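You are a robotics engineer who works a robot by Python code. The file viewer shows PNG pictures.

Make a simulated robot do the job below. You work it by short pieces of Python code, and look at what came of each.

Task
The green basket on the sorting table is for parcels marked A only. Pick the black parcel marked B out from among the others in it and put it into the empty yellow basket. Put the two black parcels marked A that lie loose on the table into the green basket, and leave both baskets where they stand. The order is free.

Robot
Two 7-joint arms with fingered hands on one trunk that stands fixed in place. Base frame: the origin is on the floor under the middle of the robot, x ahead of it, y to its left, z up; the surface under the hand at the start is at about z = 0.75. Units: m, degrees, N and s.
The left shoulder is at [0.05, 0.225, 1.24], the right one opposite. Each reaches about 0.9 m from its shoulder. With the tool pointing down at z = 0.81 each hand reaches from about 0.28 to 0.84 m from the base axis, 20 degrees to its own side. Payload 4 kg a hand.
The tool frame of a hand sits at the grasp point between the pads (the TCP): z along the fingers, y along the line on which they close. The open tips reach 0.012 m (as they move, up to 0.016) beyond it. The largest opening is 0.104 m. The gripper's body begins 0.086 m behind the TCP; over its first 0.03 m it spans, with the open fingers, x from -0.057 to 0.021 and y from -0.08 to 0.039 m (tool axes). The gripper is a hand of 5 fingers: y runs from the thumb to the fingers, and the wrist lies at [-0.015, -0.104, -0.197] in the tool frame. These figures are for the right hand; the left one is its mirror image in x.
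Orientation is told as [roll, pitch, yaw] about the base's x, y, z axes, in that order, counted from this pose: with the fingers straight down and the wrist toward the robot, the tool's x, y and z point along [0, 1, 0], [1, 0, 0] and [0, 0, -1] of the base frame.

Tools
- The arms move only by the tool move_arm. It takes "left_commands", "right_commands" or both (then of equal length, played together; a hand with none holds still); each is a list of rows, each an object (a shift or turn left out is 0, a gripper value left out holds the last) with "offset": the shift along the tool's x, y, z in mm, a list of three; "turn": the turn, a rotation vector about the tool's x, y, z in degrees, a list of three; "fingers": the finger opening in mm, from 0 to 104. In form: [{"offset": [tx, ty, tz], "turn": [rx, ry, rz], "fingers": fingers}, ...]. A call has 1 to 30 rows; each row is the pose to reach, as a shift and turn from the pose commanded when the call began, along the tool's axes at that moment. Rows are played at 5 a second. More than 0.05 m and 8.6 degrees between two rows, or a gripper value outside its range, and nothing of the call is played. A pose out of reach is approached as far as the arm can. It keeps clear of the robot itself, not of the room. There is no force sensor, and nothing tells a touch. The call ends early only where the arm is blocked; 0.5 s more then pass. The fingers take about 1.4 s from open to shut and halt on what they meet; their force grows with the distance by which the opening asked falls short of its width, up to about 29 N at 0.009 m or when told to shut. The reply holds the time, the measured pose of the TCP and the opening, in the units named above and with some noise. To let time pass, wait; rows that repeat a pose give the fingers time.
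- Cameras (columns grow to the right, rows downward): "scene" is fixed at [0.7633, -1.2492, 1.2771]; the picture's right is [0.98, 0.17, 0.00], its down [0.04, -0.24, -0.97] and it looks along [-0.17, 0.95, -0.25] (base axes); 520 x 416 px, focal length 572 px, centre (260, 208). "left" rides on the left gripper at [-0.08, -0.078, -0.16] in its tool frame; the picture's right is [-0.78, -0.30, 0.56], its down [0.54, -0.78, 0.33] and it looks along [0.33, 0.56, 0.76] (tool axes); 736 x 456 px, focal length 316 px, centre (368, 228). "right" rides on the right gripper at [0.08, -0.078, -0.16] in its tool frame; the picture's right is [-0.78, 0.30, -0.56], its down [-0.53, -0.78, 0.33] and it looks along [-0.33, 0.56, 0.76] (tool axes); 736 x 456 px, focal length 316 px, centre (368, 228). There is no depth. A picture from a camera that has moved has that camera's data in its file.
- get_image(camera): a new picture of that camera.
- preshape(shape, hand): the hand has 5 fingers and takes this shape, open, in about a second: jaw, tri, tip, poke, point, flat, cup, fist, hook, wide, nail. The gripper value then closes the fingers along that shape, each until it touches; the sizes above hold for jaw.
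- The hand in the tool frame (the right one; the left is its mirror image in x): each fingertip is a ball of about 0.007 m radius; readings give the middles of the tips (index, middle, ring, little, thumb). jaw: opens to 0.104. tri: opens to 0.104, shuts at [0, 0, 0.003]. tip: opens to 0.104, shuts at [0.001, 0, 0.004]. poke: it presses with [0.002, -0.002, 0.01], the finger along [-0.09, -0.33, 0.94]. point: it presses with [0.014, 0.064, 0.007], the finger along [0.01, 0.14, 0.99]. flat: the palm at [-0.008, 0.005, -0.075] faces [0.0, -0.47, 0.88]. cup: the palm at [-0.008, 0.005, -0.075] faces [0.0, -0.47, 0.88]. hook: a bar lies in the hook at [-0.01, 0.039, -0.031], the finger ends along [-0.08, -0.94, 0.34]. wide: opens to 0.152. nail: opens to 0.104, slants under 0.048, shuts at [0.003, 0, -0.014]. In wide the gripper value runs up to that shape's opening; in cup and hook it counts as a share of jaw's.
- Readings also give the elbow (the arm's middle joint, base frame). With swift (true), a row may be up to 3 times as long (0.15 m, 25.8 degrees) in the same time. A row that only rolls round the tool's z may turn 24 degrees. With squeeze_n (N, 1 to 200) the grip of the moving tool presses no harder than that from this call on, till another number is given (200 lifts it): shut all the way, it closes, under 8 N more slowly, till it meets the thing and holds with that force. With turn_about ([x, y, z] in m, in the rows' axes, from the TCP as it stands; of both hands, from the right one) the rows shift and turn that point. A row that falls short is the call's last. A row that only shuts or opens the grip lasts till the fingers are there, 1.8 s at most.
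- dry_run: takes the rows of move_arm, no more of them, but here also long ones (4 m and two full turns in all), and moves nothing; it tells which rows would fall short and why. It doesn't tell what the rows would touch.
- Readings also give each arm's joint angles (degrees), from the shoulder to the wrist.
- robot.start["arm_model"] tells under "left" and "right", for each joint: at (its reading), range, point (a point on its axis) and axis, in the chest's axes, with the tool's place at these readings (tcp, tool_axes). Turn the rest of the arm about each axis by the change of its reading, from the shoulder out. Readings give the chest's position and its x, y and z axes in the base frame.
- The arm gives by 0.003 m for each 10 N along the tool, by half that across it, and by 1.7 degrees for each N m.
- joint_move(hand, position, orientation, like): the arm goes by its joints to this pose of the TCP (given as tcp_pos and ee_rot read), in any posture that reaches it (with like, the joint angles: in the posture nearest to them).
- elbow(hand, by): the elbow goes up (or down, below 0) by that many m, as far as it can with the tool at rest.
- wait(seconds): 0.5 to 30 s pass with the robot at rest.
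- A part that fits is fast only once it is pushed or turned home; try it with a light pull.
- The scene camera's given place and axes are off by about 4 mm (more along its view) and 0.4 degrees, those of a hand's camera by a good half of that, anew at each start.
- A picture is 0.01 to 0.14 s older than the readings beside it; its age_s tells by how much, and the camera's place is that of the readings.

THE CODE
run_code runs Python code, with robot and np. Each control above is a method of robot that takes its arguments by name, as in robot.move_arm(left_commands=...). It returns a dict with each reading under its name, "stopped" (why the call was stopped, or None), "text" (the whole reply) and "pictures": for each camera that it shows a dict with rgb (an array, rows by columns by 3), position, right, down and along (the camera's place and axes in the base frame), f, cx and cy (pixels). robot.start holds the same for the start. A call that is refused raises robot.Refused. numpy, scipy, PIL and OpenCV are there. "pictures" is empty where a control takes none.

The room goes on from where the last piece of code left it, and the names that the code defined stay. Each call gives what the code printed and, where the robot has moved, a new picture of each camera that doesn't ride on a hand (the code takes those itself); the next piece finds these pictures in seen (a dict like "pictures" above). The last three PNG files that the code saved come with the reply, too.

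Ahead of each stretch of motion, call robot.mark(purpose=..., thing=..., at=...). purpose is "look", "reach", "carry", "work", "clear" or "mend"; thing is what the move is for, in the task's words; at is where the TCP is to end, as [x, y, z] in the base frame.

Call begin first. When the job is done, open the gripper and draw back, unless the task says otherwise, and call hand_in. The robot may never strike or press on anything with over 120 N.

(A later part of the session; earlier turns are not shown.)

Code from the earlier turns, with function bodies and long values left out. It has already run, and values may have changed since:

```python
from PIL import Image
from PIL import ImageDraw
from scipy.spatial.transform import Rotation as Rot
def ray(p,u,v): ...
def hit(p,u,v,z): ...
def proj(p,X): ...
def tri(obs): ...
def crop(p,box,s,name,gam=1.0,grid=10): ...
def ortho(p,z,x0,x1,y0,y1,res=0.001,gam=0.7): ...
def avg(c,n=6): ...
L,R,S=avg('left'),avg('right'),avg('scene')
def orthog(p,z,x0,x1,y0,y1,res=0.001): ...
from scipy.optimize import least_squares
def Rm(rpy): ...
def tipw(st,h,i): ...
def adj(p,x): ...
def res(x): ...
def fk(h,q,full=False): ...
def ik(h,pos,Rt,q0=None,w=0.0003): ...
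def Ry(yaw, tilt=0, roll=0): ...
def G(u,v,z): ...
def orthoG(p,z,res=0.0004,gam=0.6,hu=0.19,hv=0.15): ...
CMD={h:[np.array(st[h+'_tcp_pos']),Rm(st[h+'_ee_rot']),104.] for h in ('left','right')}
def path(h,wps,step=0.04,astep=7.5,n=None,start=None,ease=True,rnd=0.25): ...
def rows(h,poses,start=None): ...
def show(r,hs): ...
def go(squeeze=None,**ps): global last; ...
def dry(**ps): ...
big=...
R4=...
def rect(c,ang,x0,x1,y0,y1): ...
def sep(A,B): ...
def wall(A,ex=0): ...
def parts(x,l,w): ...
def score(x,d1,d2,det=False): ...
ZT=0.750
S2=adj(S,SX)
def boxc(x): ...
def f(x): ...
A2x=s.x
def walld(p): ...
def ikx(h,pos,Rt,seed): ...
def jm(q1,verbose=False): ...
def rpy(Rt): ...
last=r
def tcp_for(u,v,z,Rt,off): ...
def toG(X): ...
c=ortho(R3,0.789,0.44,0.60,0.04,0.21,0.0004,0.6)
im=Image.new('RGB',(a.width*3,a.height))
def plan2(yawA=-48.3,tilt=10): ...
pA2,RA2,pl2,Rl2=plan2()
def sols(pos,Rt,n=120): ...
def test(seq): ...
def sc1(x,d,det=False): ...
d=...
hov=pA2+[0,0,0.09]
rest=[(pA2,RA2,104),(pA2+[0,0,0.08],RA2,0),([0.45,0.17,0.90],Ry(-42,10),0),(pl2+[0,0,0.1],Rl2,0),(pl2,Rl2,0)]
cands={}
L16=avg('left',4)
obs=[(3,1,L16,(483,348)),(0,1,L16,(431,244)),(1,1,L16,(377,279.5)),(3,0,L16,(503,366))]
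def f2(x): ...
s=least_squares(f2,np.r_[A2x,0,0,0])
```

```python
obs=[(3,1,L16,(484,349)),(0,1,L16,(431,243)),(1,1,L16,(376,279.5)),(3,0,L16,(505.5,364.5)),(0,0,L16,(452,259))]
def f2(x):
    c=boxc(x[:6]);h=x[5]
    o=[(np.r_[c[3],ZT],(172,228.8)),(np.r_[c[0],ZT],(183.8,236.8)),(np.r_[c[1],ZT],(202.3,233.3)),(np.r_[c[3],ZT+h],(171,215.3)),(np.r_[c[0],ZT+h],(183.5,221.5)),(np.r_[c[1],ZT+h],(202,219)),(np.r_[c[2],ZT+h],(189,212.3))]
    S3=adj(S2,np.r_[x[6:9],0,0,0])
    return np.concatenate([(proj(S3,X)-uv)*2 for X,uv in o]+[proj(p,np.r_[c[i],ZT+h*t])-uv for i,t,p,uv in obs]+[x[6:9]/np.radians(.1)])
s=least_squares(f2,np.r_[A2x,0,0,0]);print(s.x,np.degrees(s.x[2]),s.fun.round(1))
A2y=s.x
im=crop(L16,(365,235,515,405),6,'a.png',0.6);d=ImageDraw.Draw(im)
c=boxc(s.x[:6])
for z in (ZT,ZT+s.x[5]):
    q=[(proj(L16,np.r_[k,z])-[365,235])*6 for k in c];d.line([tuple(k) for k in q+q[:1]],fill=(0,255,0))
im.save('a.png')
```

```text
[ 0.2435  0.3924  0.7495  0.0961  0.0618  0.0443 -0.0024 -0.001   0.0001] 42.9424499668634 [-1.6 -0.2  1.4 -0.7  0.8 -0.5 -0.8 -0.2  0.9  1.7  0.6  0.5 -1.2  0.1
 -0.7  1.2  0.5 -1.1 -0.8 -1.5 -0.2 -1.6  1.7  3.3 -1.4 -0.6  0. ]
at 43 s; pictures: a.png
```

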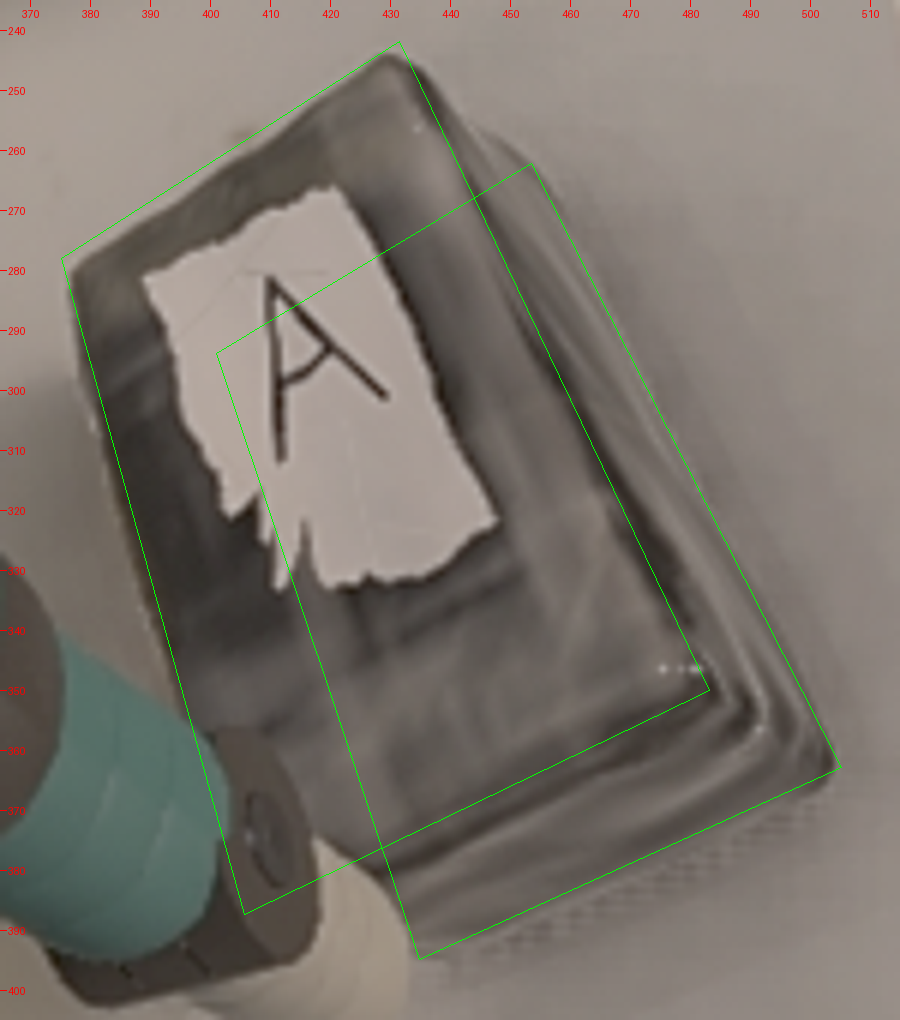

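```python
def rows(h,poses,start=None):
    p0,r0,_=start or CMD[h]
    return [dict(offset=[round(float(x),2) for x in r0.T@(p-p0)*1000],turn=[round(float(x),3) for x in Rot.from_matrix(r0.T@r).as_rotvec(degrees=True)],fingers=round(float(f),1)) for p,r,f in poses]
RA2=Ry(-47,10); pA2=np.array([0.2435,0.3925,0.7755]); pA2[:2]+=-0.009*RA2[:2,0]
Rl2=Ry(-34,10); pl2=tcp_for(0.0125,-0.034,0.779,Rl2,-0.009)
print(pA2,pl2)
pd=path('left',[(pA2+[0,0,0.045],RA2,104),(pA2,RA2,104)],step=0.028)
def carry2(start): return path('left',[(pA2+[0.008,-0.008,0.06],RA2,0),([0.33,0.30,0.885],Ry(-45,10),0),([0.60,0.01,0.895],Ry(-37,10),0),(pl2+[0,0,0.093],Rl2,0)],start=start,step=0.042)
pc=carry2((pA2,RA2,0))
print(len(pd),len(pc),test(pd+pc+[(pl2,Rl2,0)]))
```

```text
[0.2369 0.3864 0.7755] [ 0.707  -0.1179  0.779 ]
5 20 left hand would fall short: row 5 (row 5: joint 3, 5 at its end (1 is at the shoulder); short by 0.012 m and 0.0 degrees; another posture of the arm reaches the last pose
at 43 s; pictures: scene
```

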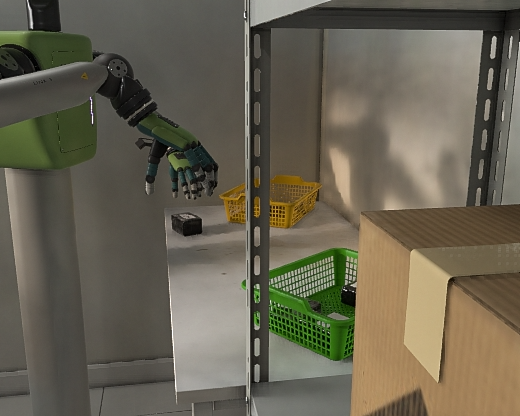

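```python
def mk(tilt,roll,tilt2=None,z=0.776,v=-0.036):
    RA=Ry(-47,tilt,roll); pA=np.array([0.2435,0.3925,z]); pA[:2]+=-0.009*RA[:2,0]
    Rl=Ry(-34,tilt if tilt2 is None else tilt2,roll); pl=tcp_for(0.0125,v,z+0.0035,Rl,-0.009)
    pd=path('left',[(pA+[0,0,0.045],RA,104),(pA,RA,104)],step=0.028)
    pc=path('left',[(pA+[0.008,-0.008,0.06],RA,0),([0.33,0.30,0.885],Ry(-45,tilt,roll),0),([0.60,0.01,0.895],Ry(-37,tilt,roll),0),(pl+[0,0,0.093],Rl,0)],start=(pA,RA,0),step=0.042)
    return pA,RA,pl,Rl,pd,pc
for tilt,roll in ((8,0),(7,0),(6,0),(5,0),(4,0),(3,0),(7,-5),(5,-5)):
    pA,RA,pl,Rl,pd,pc=mk(tilt,roll)
    print(tilt,roll,test(pd+pc+[(pl,Rl,0)]))
    print('    ',ik('left',pl,Rl,[58,-10,-80,30,35,-33,35]), ik('left',pA,RA,last['left_joint angles']))
```

```text
8 0 left hand would fall short: row 5 (row 5: joint 3, 5 at its end (1 is at the shoulder); short by 0.005 m and 0.0 degrees; another posture of the arm reaches the last pose
     (array([ 60., -11., -74.,  25.,  53., -27.,   6.]), np.float64(0.0), np.float64(0.0)) (array([  88.,  103., -147.,  114.,  164.,  -14., -123.]), np.float64(1.9), np.float64(0.6))
7 0 every row is in reach
     (array([ 60., -12., -72.,  23.,  54., -28.,   3.]), np.float64(0.0), np.float64(0.0)) (array([  88.,  103., -147.,  115.,  164.,  -13., -122.]), np.float64(0.3), np.float64(0.1))
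6 0 every row is in reach
     (array([ 60., -13., -70.,  20.,  55., -29.,   1.]), np.float64(0.0), np.float64(0.0)) (array([  88.,  103., -147.,  115.,  158.,  -13., -116.]), np.float64(0.0), np.float64(0.0))
5 0 every row is in reach
     (array([ 61., -15., -68.,  17.,  56., -29.,  -3.]), np.float64(0.0), np.float64(0.0)) (array([  89.,  103., -147.,  116.,  150.,  -12., -108.]), np.float64(0.0), np.float64(0.0))
4 0 every row is in reach
     (array([ 62., -18., -65.,  12.,  57., -29.,  -8.]), np.float64(0.0), np.float64(0.0)) (array([  89.,  103., -147.,  116.,  142.,  -12., -100.]), np.float64(0.0), np.float64(0.0))
3 0 every row is in reach
     (array([ 63., -20., -60.,   7.,  56., -29., -12.]), np.float64(1.1), np.float64(0.2)) (array([  89.,  103., -147.,  116.,  134.,  -11.,  -92.]), np.float64(0.0), np.float64(0.0))
7 -5 every row is in reach
     (array([ 60., -13., -64.,  18.,  61., -28.,  -9.]), np.float64(0.0), np.float64(0.0)) (array([  88.,  101., -147.,  112.,  160.,  -18., -114.]), np.float64(0.0), np.float64(0.0))
5 -5 every row is in reach
     (array([ 62., -19., -55.,   7.,  63., -28., -19.]), np.float64(0.4), np.float64(0.1)) (array([  90.,  102., -147.,  113.,  149.,  -17., -102.]), np.float64(0.0), np.float64(0.0))
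at 43 s; pictures: scene
```

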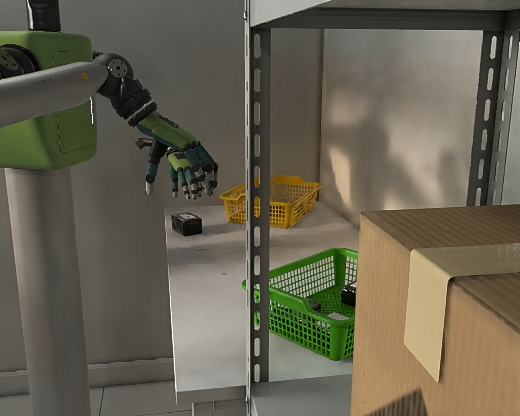

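```python
pA2,RA2,pl2,Rl2,pd,pc=mk(6,0)
robot.mark(purpose='reach',thing='loose black parcel marked A (near one)',at=[float(x) for x in pA2])
r=robot.preshape(shape='wide',hand='left');print(r['left_gripper_width'],r['left_fingertips'],r['left_shape'])
CMD['left'][2]=150.
pd=path('left',[(pA2+[0,0,0.045],RA2,128),(pA2,RA2,120)],step=0.026)
t=test(pd);print(t)
if 'every row' in t:
    go(left=pd);print(last['left_fingertips'])
    L17=avg('left',2);big(L17,'a.png')
```

```text
0.1488 [[-0.0054, 0.0821, -0.013], [0.012, 0.0812, -0.0134], [0.0281, 0.0811, -0.0153], [0.0451, 0.0747, -0.0348], [0.0, -0.0828, -0.0137]] wide
every row is in reach
t 45.5 stopped None
left [0.2369, 0.3861, 0.7764] [-0.4, -6.0, -46.9] w 0.1222 q [87.5, 102.5, -146.7, 114.9, 158.7, -12.6, -116.5] elb [-0.0171, 0.5706, 1.2253]
  err mm [-0.  -0.3  0.4] deg 0.4
[[-0.0061, 0.0674, -0.0018], [0.0113, 0.0679, -0.0021], [0.0274, 0.0671, -0.0046], [0.043, 0.0654, -0.0248], [0.0003, -0.0688, -0.0032]]
at 46 s; pictures: scene, a.png
```

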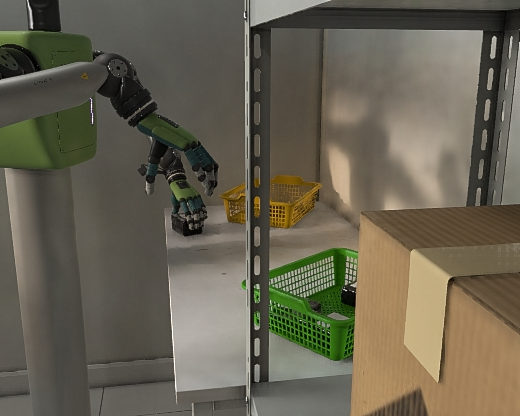

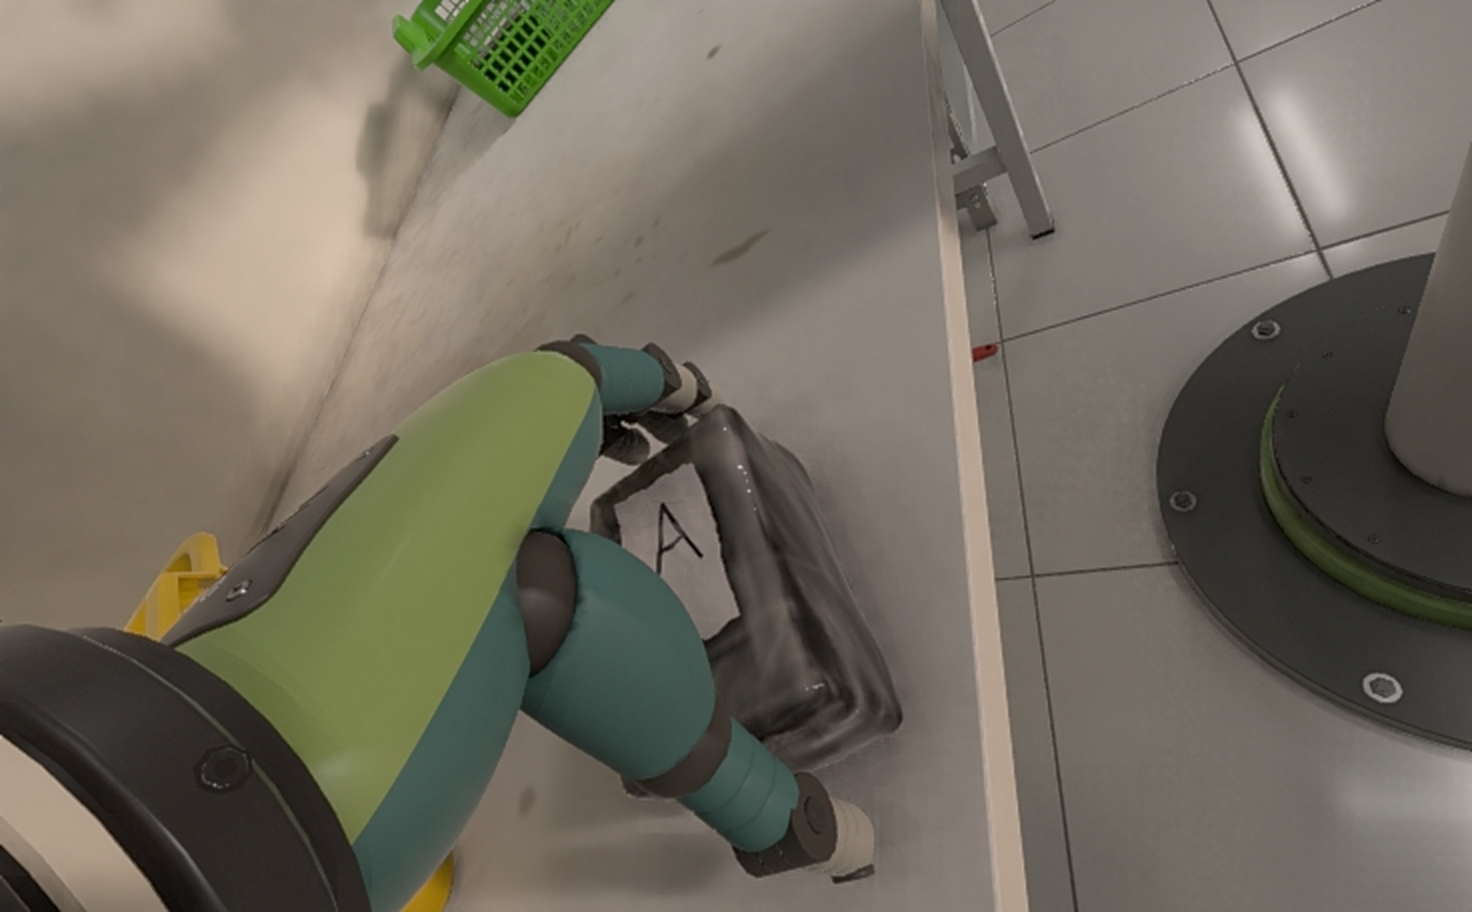

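```python
go(left=[(pA2,RA2,0.)],squeeze=18);print(last['left_fingertips'])
L18=avg('left',2);big(L18,'a.png')
ortho(L18,0.795,0.15,0.35,0.30,0.50,0.0003,0.6).save('b.png')
ortho(L17,0.795,0.15,0.35,0.30,0.50,0.0003,0.6).save('c.png')
print(len(pc),test(pc+[(pl2,Rl2,0)]))
```

```text
t 46.6 stopped None
left [0.2374, 0.3859, 0.7769] [-0.3, -6.0, -46.9] w 0.1087 q [87.6, 102.6, -146.6, 115.0, 158.5, -12.6, -116.4] elb [-0.0171, 0.5706, 1.2253]
  err mm [ 0.5 -0.5  0.9] deg 0.3
[[-0.0057, 0.0638, 0.0004], [0.0117, 0.0528, 0.0041], [0.0275, 0.052, -0.0003], [0.0438, 0.0538, -0.0173], [-0.0006, -0.0656, -0.002]]
20 every row is in reach
at 47 s; pictures: scene, a.png, b.png, c.png
```

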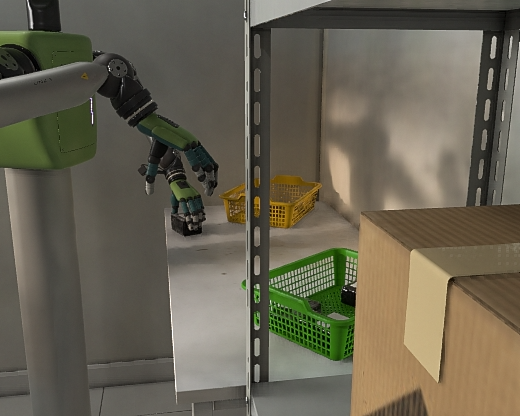

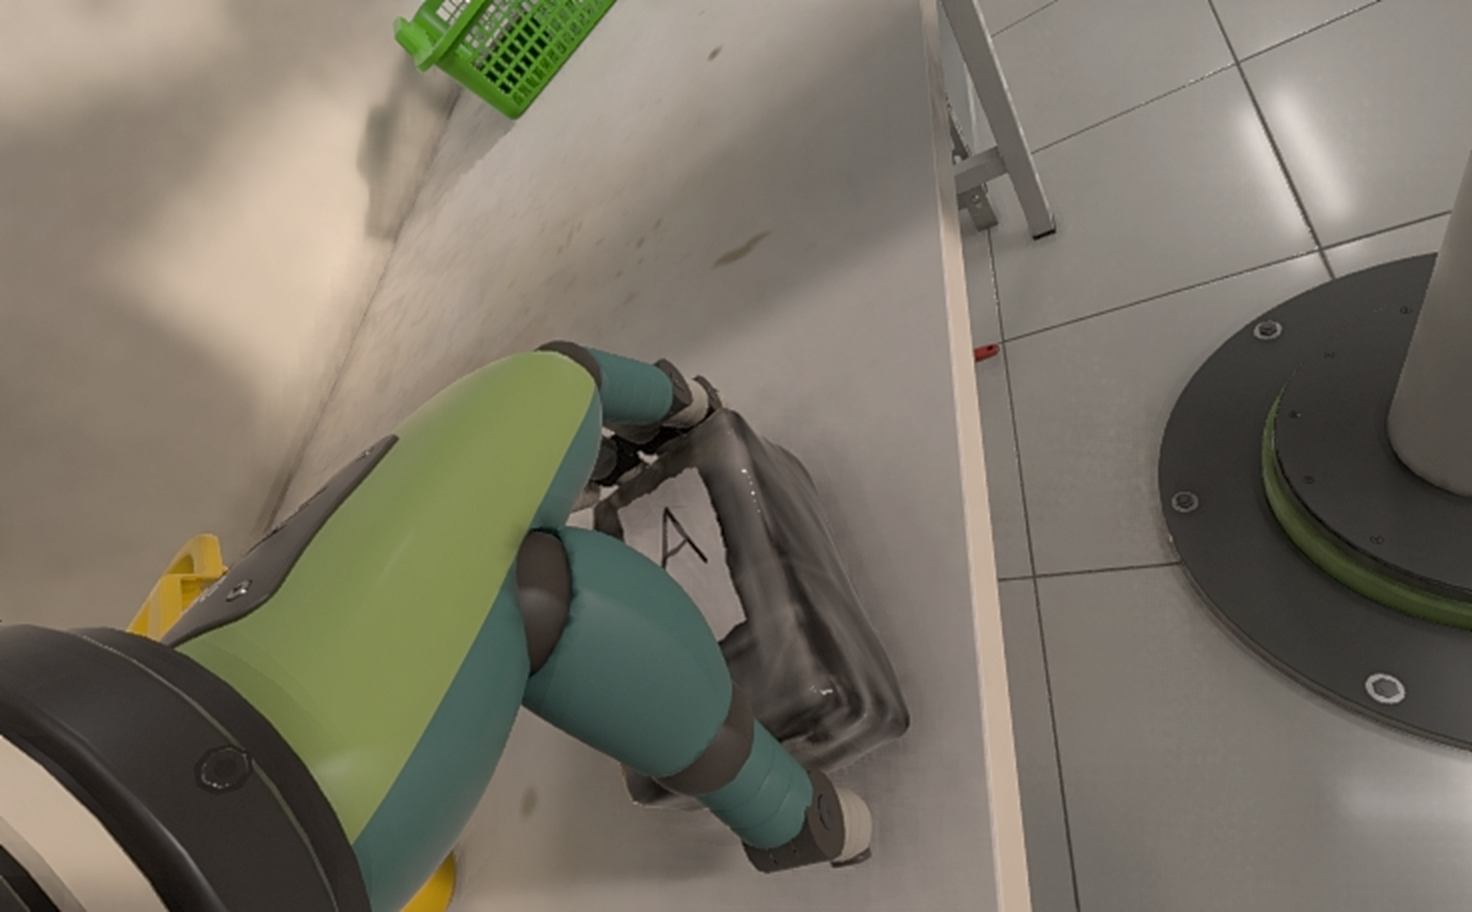

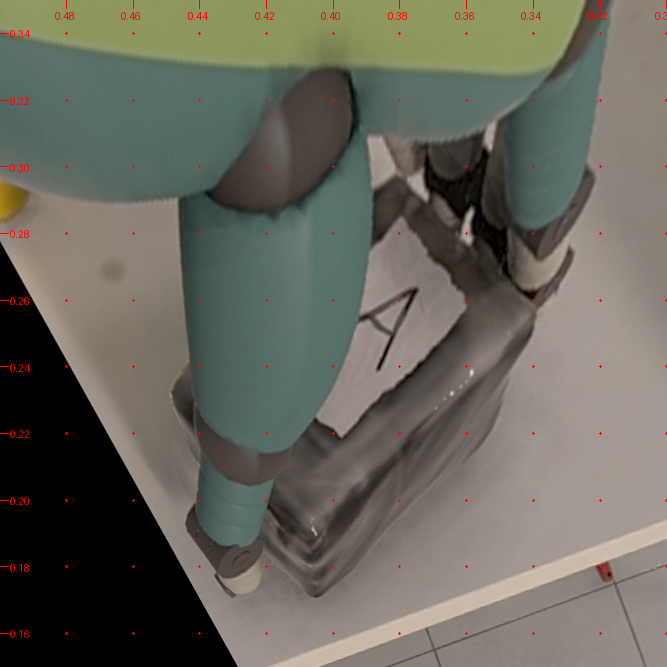

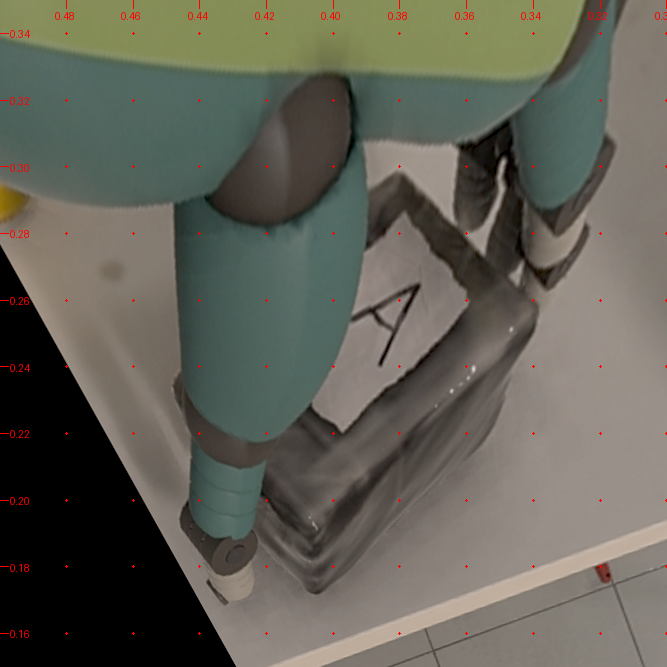

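```python
r=robot.wait(seconds=1.0);last=r;show(r,['left']);print(r['left_fingertips'])
L19=avg('left',2);big(L19,'a.png')
```

```text
t 47.6 stopped None
left [0.2368, 0.386, 0.7766] [-0.4, -6.1, -46.9] w 0.0917 q [87.3, 102.7, -146.2, 115.0, 158.4, -12.7, -116.2] elb [-0.0157, 0.5679, 1.2278]
  err mm [-0.1 -0.4  0.6] deg 0.4
[[-0.006, 0.062, 0.001], [0.012, 0.0524, 0.004], [0.0275, 0.052, -0.0003], [0.0434, 0.0568, -0.0186], [-0.0032, -0.0576, 0.0012]]
at 48 s; pictures: scene, a.png
```

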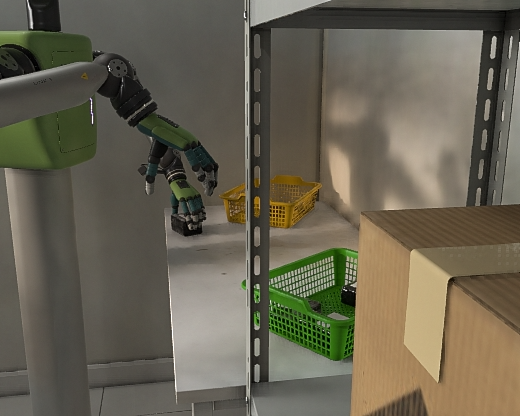

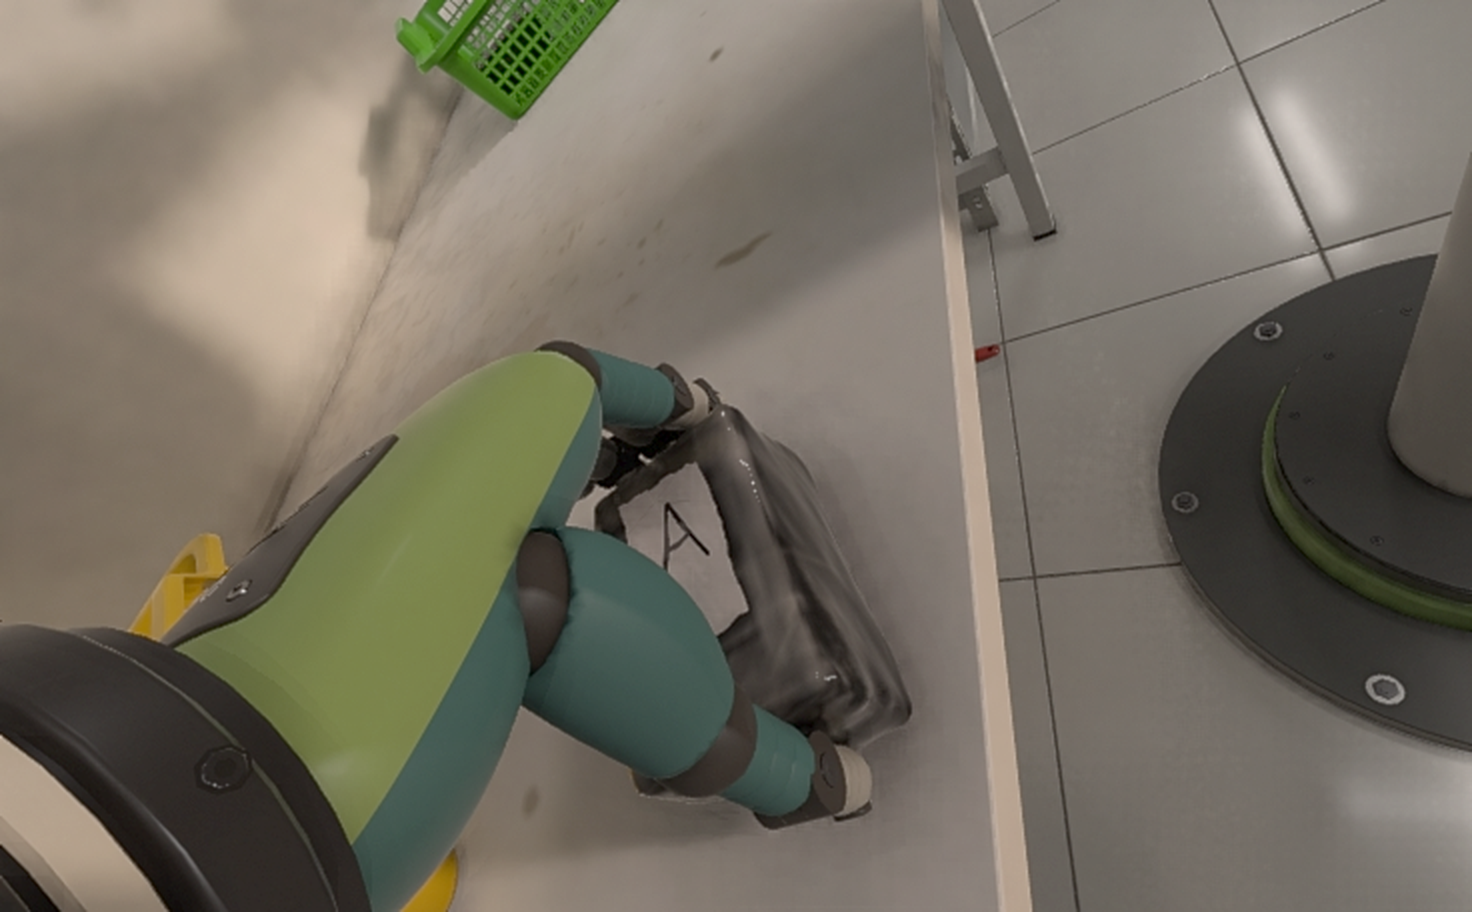

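```python
robot.mark(purpose='carry',thing='loose black parcel marked A (near one)',at=[float(x) for x in pl2])
go(left=[(pA2+[0,0,0.008],RA2,0.),(pA2+[0.001,-0.001,0.02],RA2,0.),(pA2+[0.002,-0.002,0.032],RA2,0.)])
print(last['left_fingertips'])
L20=avg('left',2);big(L20,'a.png')
crop(robot.get_image(camera='scene')['pictures']['scene'],(150,170,230,250),11,'c.png',0.7,0)
```

```text
t 48.6 stopped None
left [0.2403, 0.3844, 0.8074] [-0.4, -5.9, -46.8] w 0.0948 q [72.7, 104.8, -129.3, 119.6, 150.6, -13.1, -106.3] elb [-0.025, 0.5693, 1.2507]
  err mm [ 1.4  0.  -0.6] deg 0.4
[[-0.0071, 0.0631, 0.0011], [0.0112, 0.0535, 0.0043], [0.0264, 0.0551, 0.0005], [0.0428, 0.056, -0.0192], [-0.0009, -0.0559, 0.0018]]
at 49 s; pictures: scene, a.png, c.png
```

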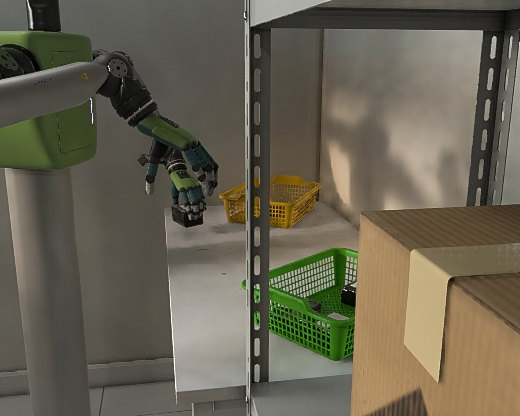

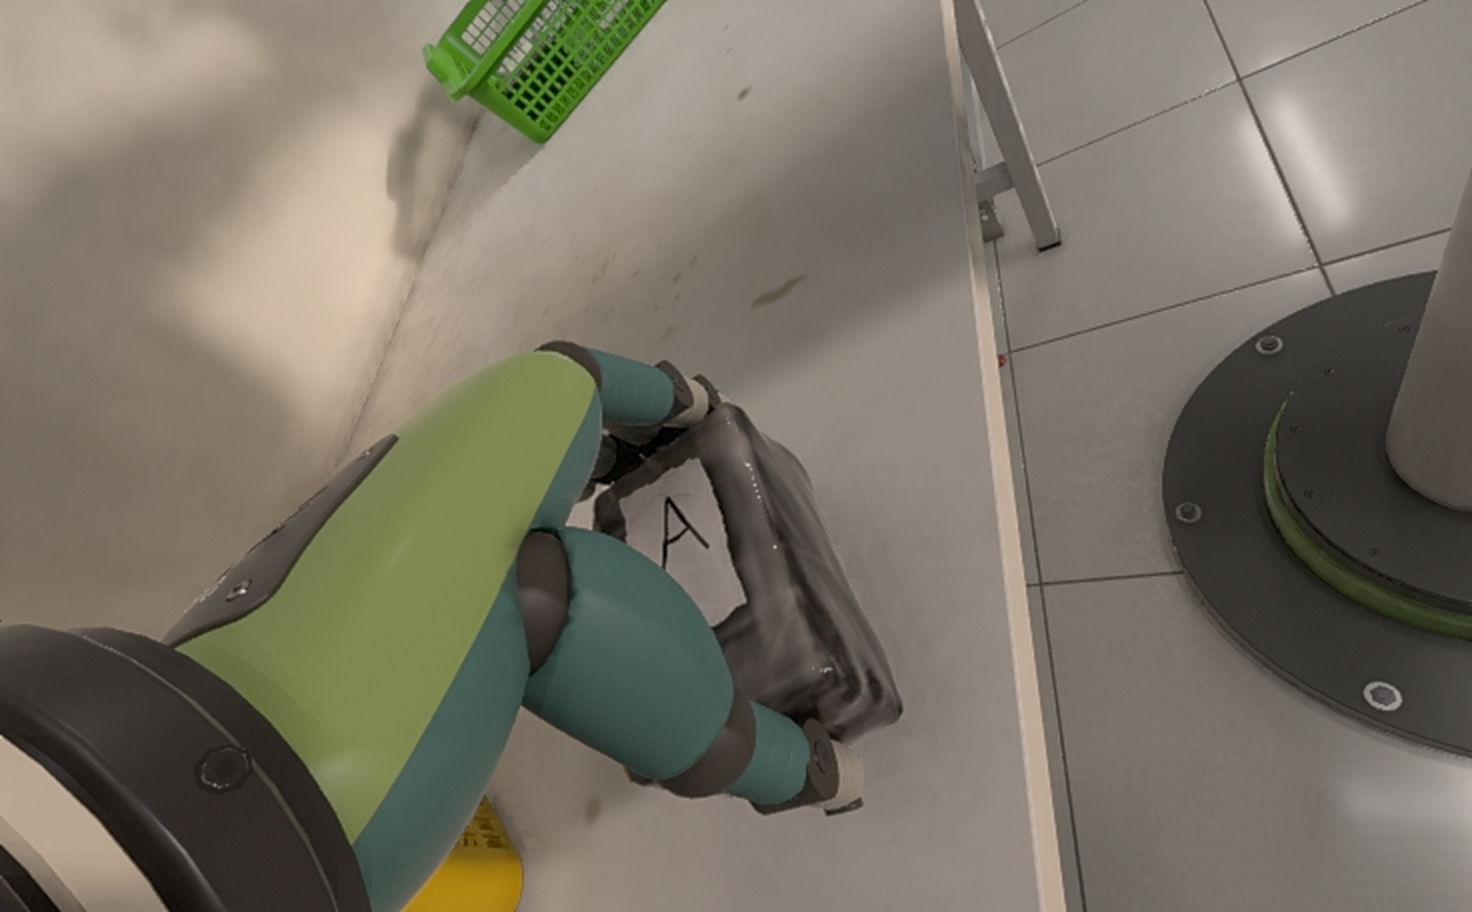

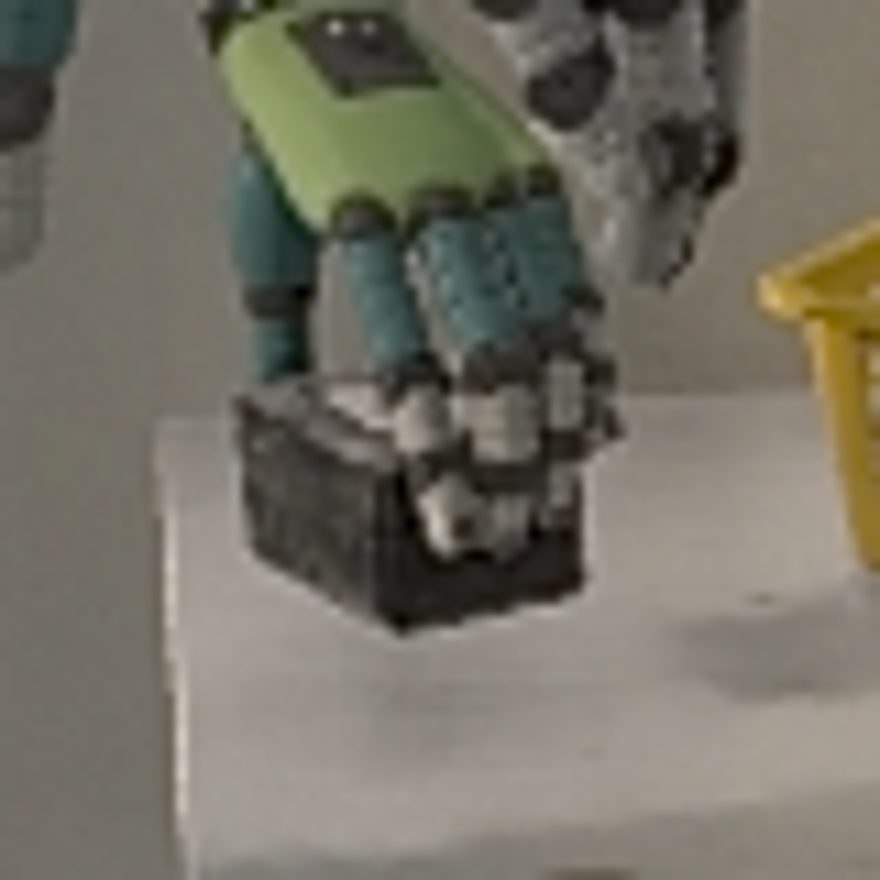

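```python
Rl2=Ry(-35,6); pl2=tcp_for(0.014,-0.036,0.7795,Rl2,-0.009)
pc=path('left',[([0.32,0.305,0.875],Ry(-45,6),0),([0.60,0.005,0.90],Ry(-37,6),0),(pl2+[0,0,0.098],Rl2,0)],step=0.038)
t=test(pc+[(pl2,Rl2,0)]);print(len(pc),t)
if 'every row' in t:
    go(left=pc);print(last['left_fingertips'])
    L21=avg('left',3);R21=avg('right',3);big(L21,'a.png');crop(R21,(170,0,410,240),4,'b.png',0.6);orthoG(L21,CMD['left'][0][2]+0.018).save('c.png')
```

```text
21 every row is in reach
t 53.7 stopped None
left [0.7068, -0.1188, 0.879] [-0.3, -6.1, -34.9] w 0.0944 q [66.5, -2.7, -74.7, 44.8, 51.5, -42.2, 15.9] elb [0.3751, 0.1892, 1.1063]
  err mm [ 0.8 -3.3  1.5] deg 0.3
[[-0.006, 0.0624, 0.0006], [0.0103, 0.0532, 0.004], [0.0275, 0.0539, 0.0011], [0.0433, 0.0544, -0.0179], [-0.0009, -0.0559, 0.0018]]
at 54 s; pictures: scene, a.png, b.png, c.png
```

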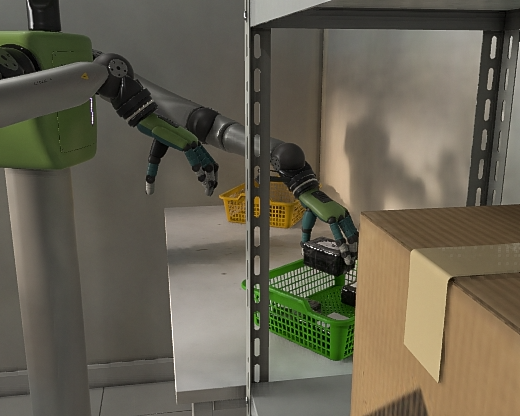

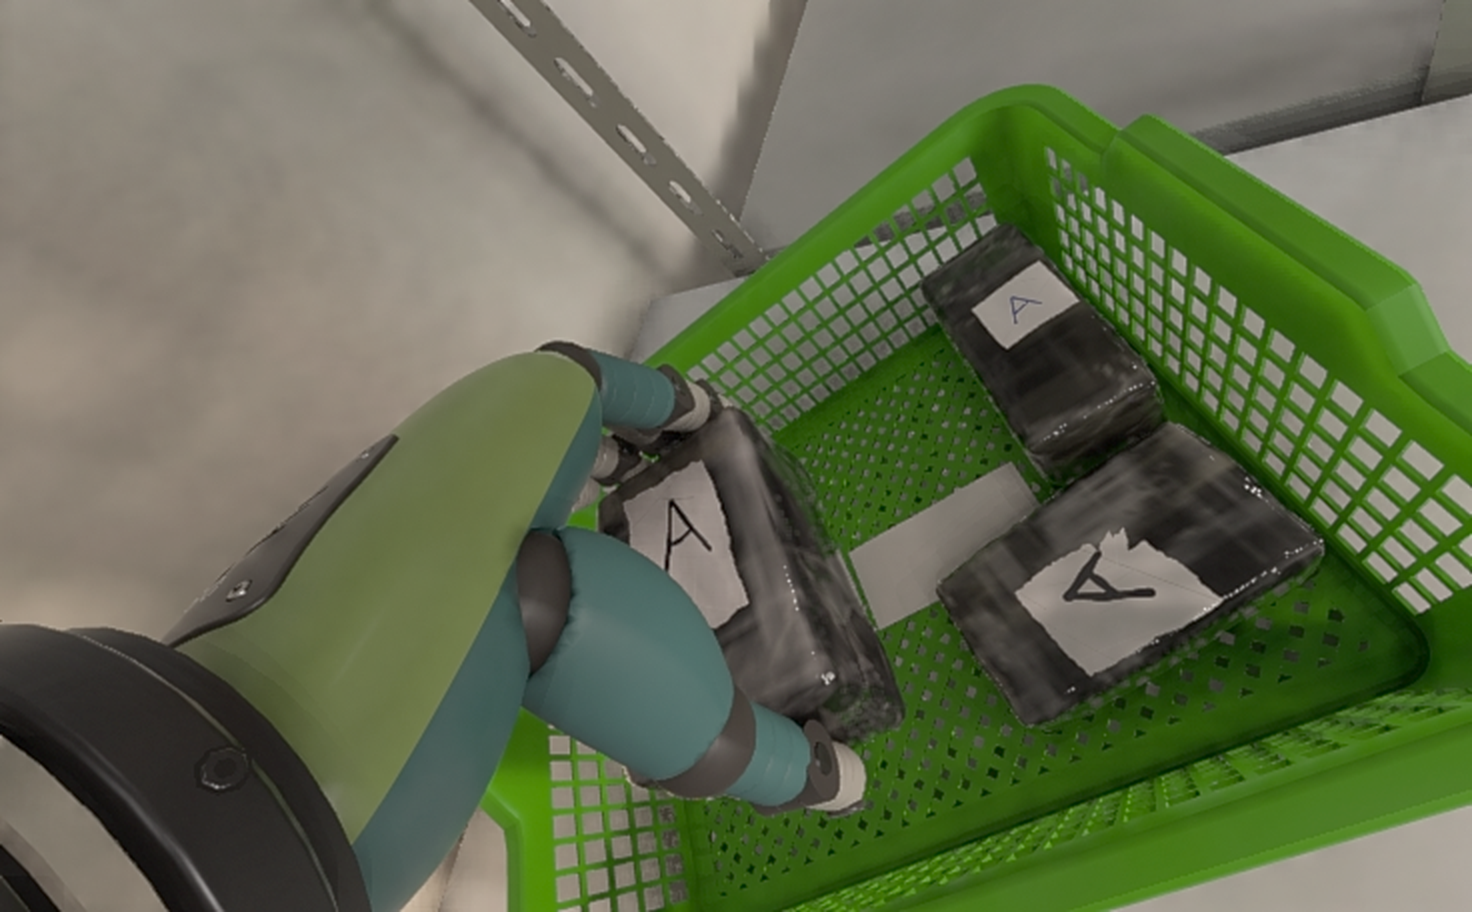

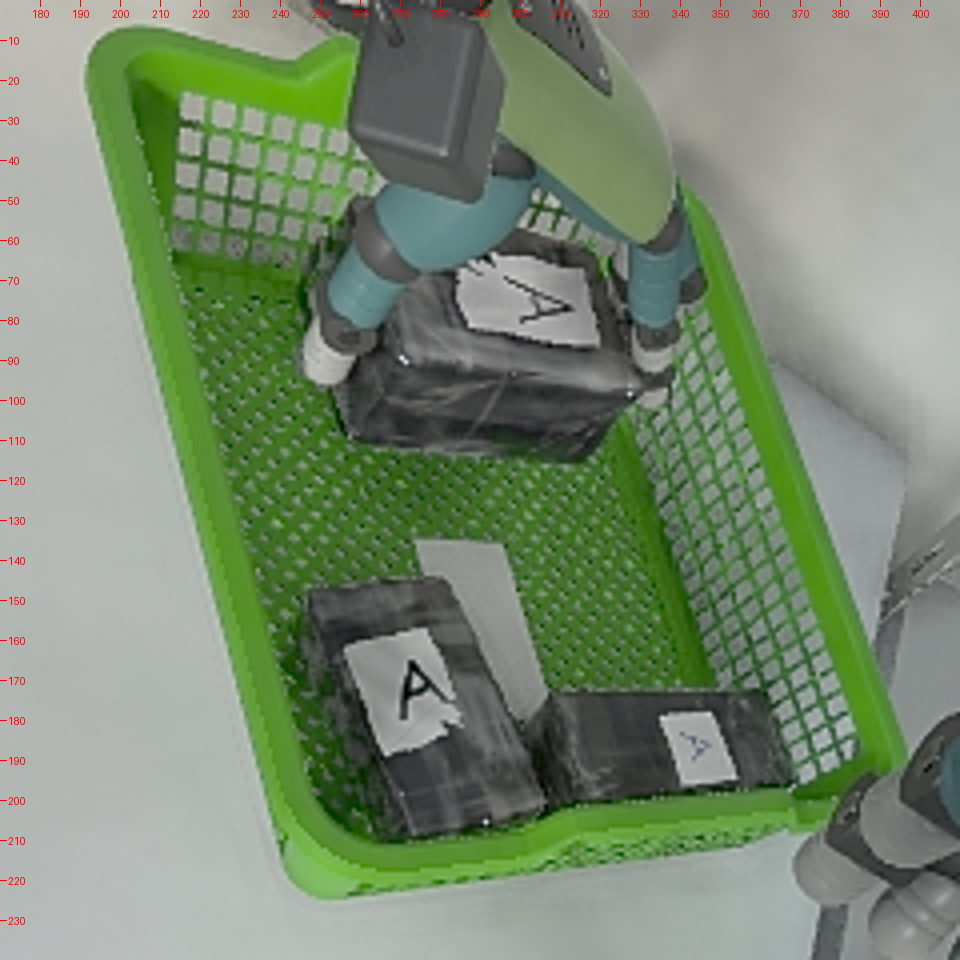

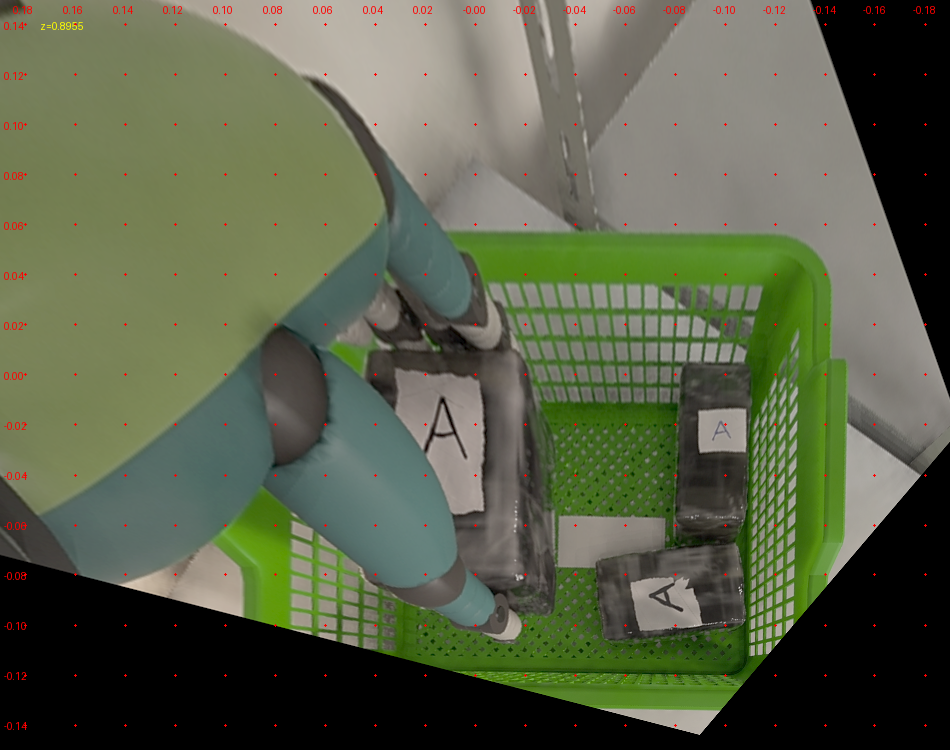

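```python
pl2=tcp_for(0.0155,-0.0355,0.779,Rl2,-0.009)
p=path('left',[(pl2+[0,0,0.005],Rl2,0)],step=0.024)+[(pl2,Rl2,0.)]
t=test(p);print(t)
if 'every row' in t:
    robot.mark(purpose='carry',thing='loose black parcel marked A (near one)',at=[float(x) for x in pl2])
    go(left=p);print(last['left_fingertips'])
    L22=avg('left',3);R22=avg('right',3);big(L22,'a.png');crop(R22,(170,0,410,240),4,'b.png',0.6)
```

```text
every row is in reach
t 55.5 stopped None
left [0.7096, -0.1154, 0.7829] [0.0, -6.6, -34.9] w 0.0945 q [62.1, -13.6, -76.9, 18.2, 65.1, -26.8, -3.3] elb [0.3468, 0.1252, 1.0882]
  err mm [ 2.3 -0.9  3.9] deg 0.6
[[-0.006, 0.0624, 0.0006], [0.0103, 0.0532, 0.004], [0.0275, 0.0539, 0.0011], [0.042, 0.0549, -0.0176], [-0.0014, -0.0568, 0.0014]]
at 55 s; pictures: scene, a.png, b.png
```

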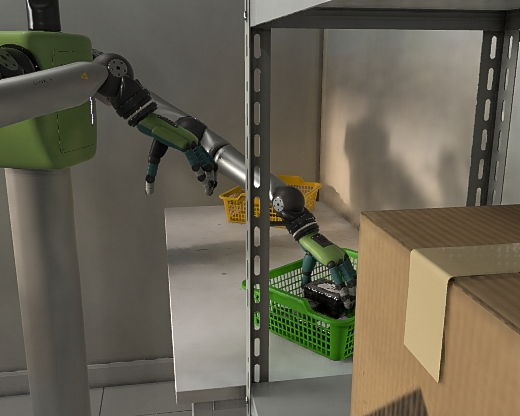

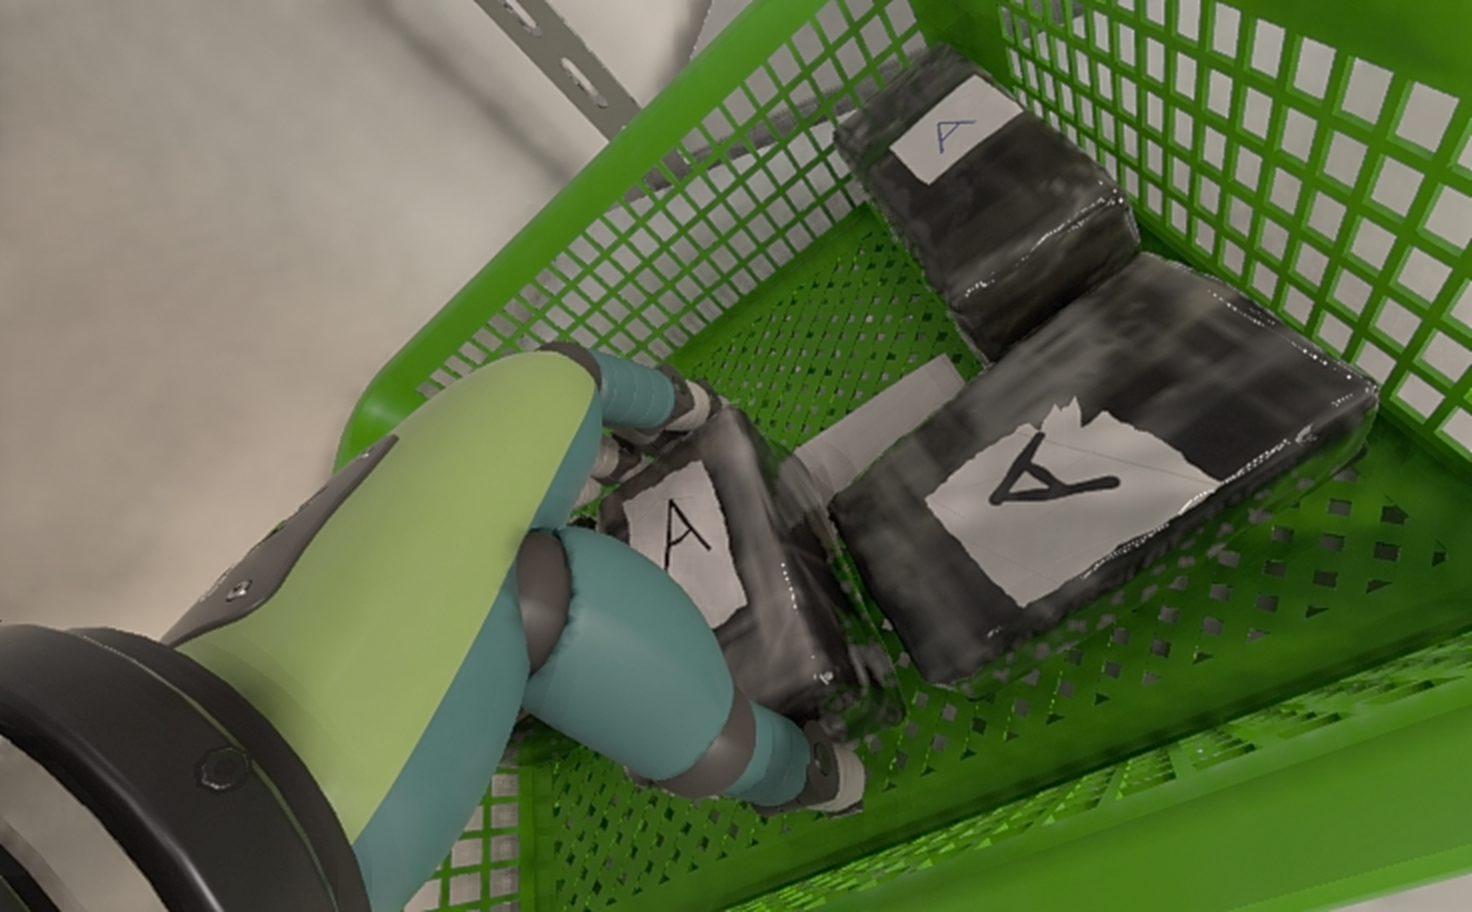

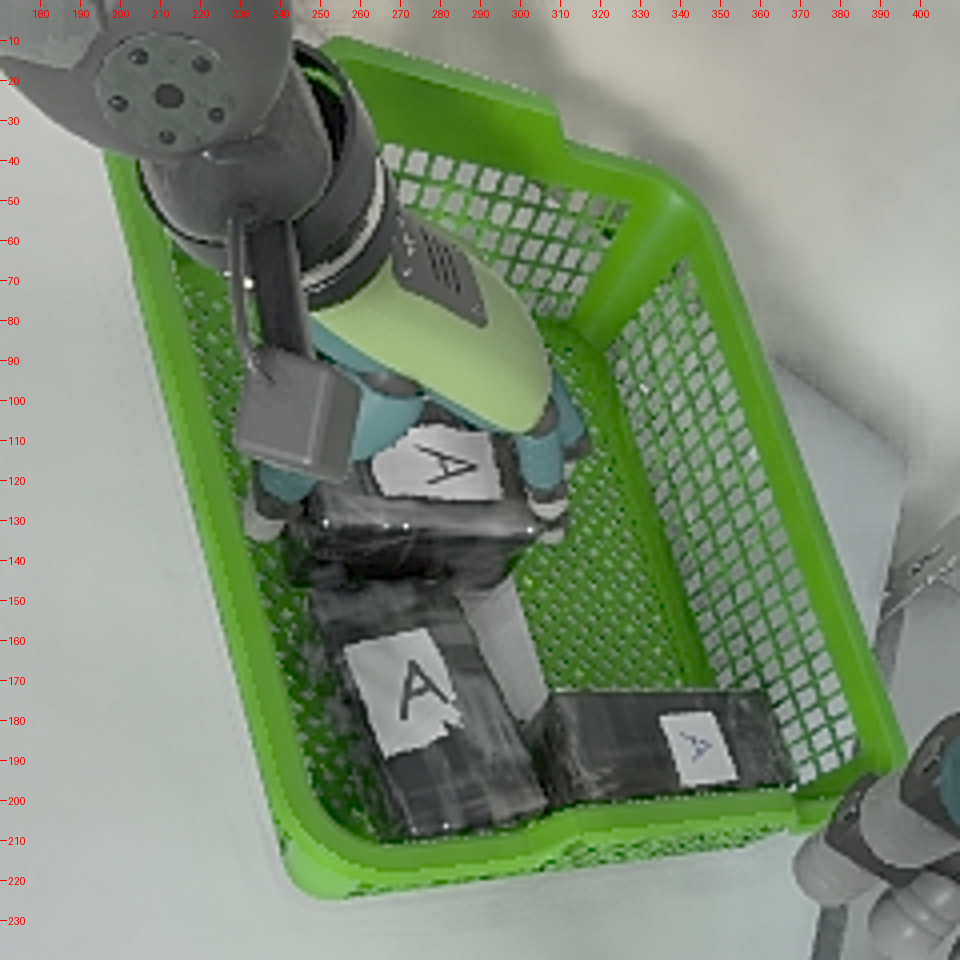

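```python
pEnd=np.array([0.57,0.06,0.99])
p=[(pl2,Rl2,107.)]
p+=path('left',[(pl2+[0,0,0.05],Rl2,107),(pl2+[-0.015,0.018,0.115],Rl2,107),(pEnd,Ry(-22,3),107)],start=p[-1],step=0.036)
t=test(p);print(len(p),t)
if 'every row' in t:
    robot.mark(purpose='clear',thing='loose black parcel marked A (near one)',at=[float(x) for x in pEnd])
    go(left=p)
    L23=avg('left',3);R23=avg('right',3);S23=avg('scene',3)
    big(L23,'a.png')
    a=orthoG(R23,0.79);b=orthoG(R4,0.79);im=Image.new('RGB',(a.width*2,a.height));im.paste(b,(0,0));im.paste(a,(a.width,0));im.save('b.png')
    a=crop(S,(160,165,370,370),4,'c.png',0.7,0);b=crop(S23,(160,165,370,370),4,'c.png',0.7,0);im=Image.new('RGB',(a.width*2,a.height));im.paste(a,(0,0));im.paste(b,(a.width,0));im.save('c.png')
```

```text
13 every row is in reach
t 59.2 stopped None
left [0.5704, 0.0603, 0.991] [-0.1, -3.1, -22.0] w 0.1079 q [74.1, 36.6, -79.9, 107.1, 47.4, -67.3, 52.1] elb [0.3331, 0.4172, 1.1633]
  err mm [0.4 0.3 1. ] deg 0.1
at 59 s; pictures: scene, a.png, b.png, c.png
```

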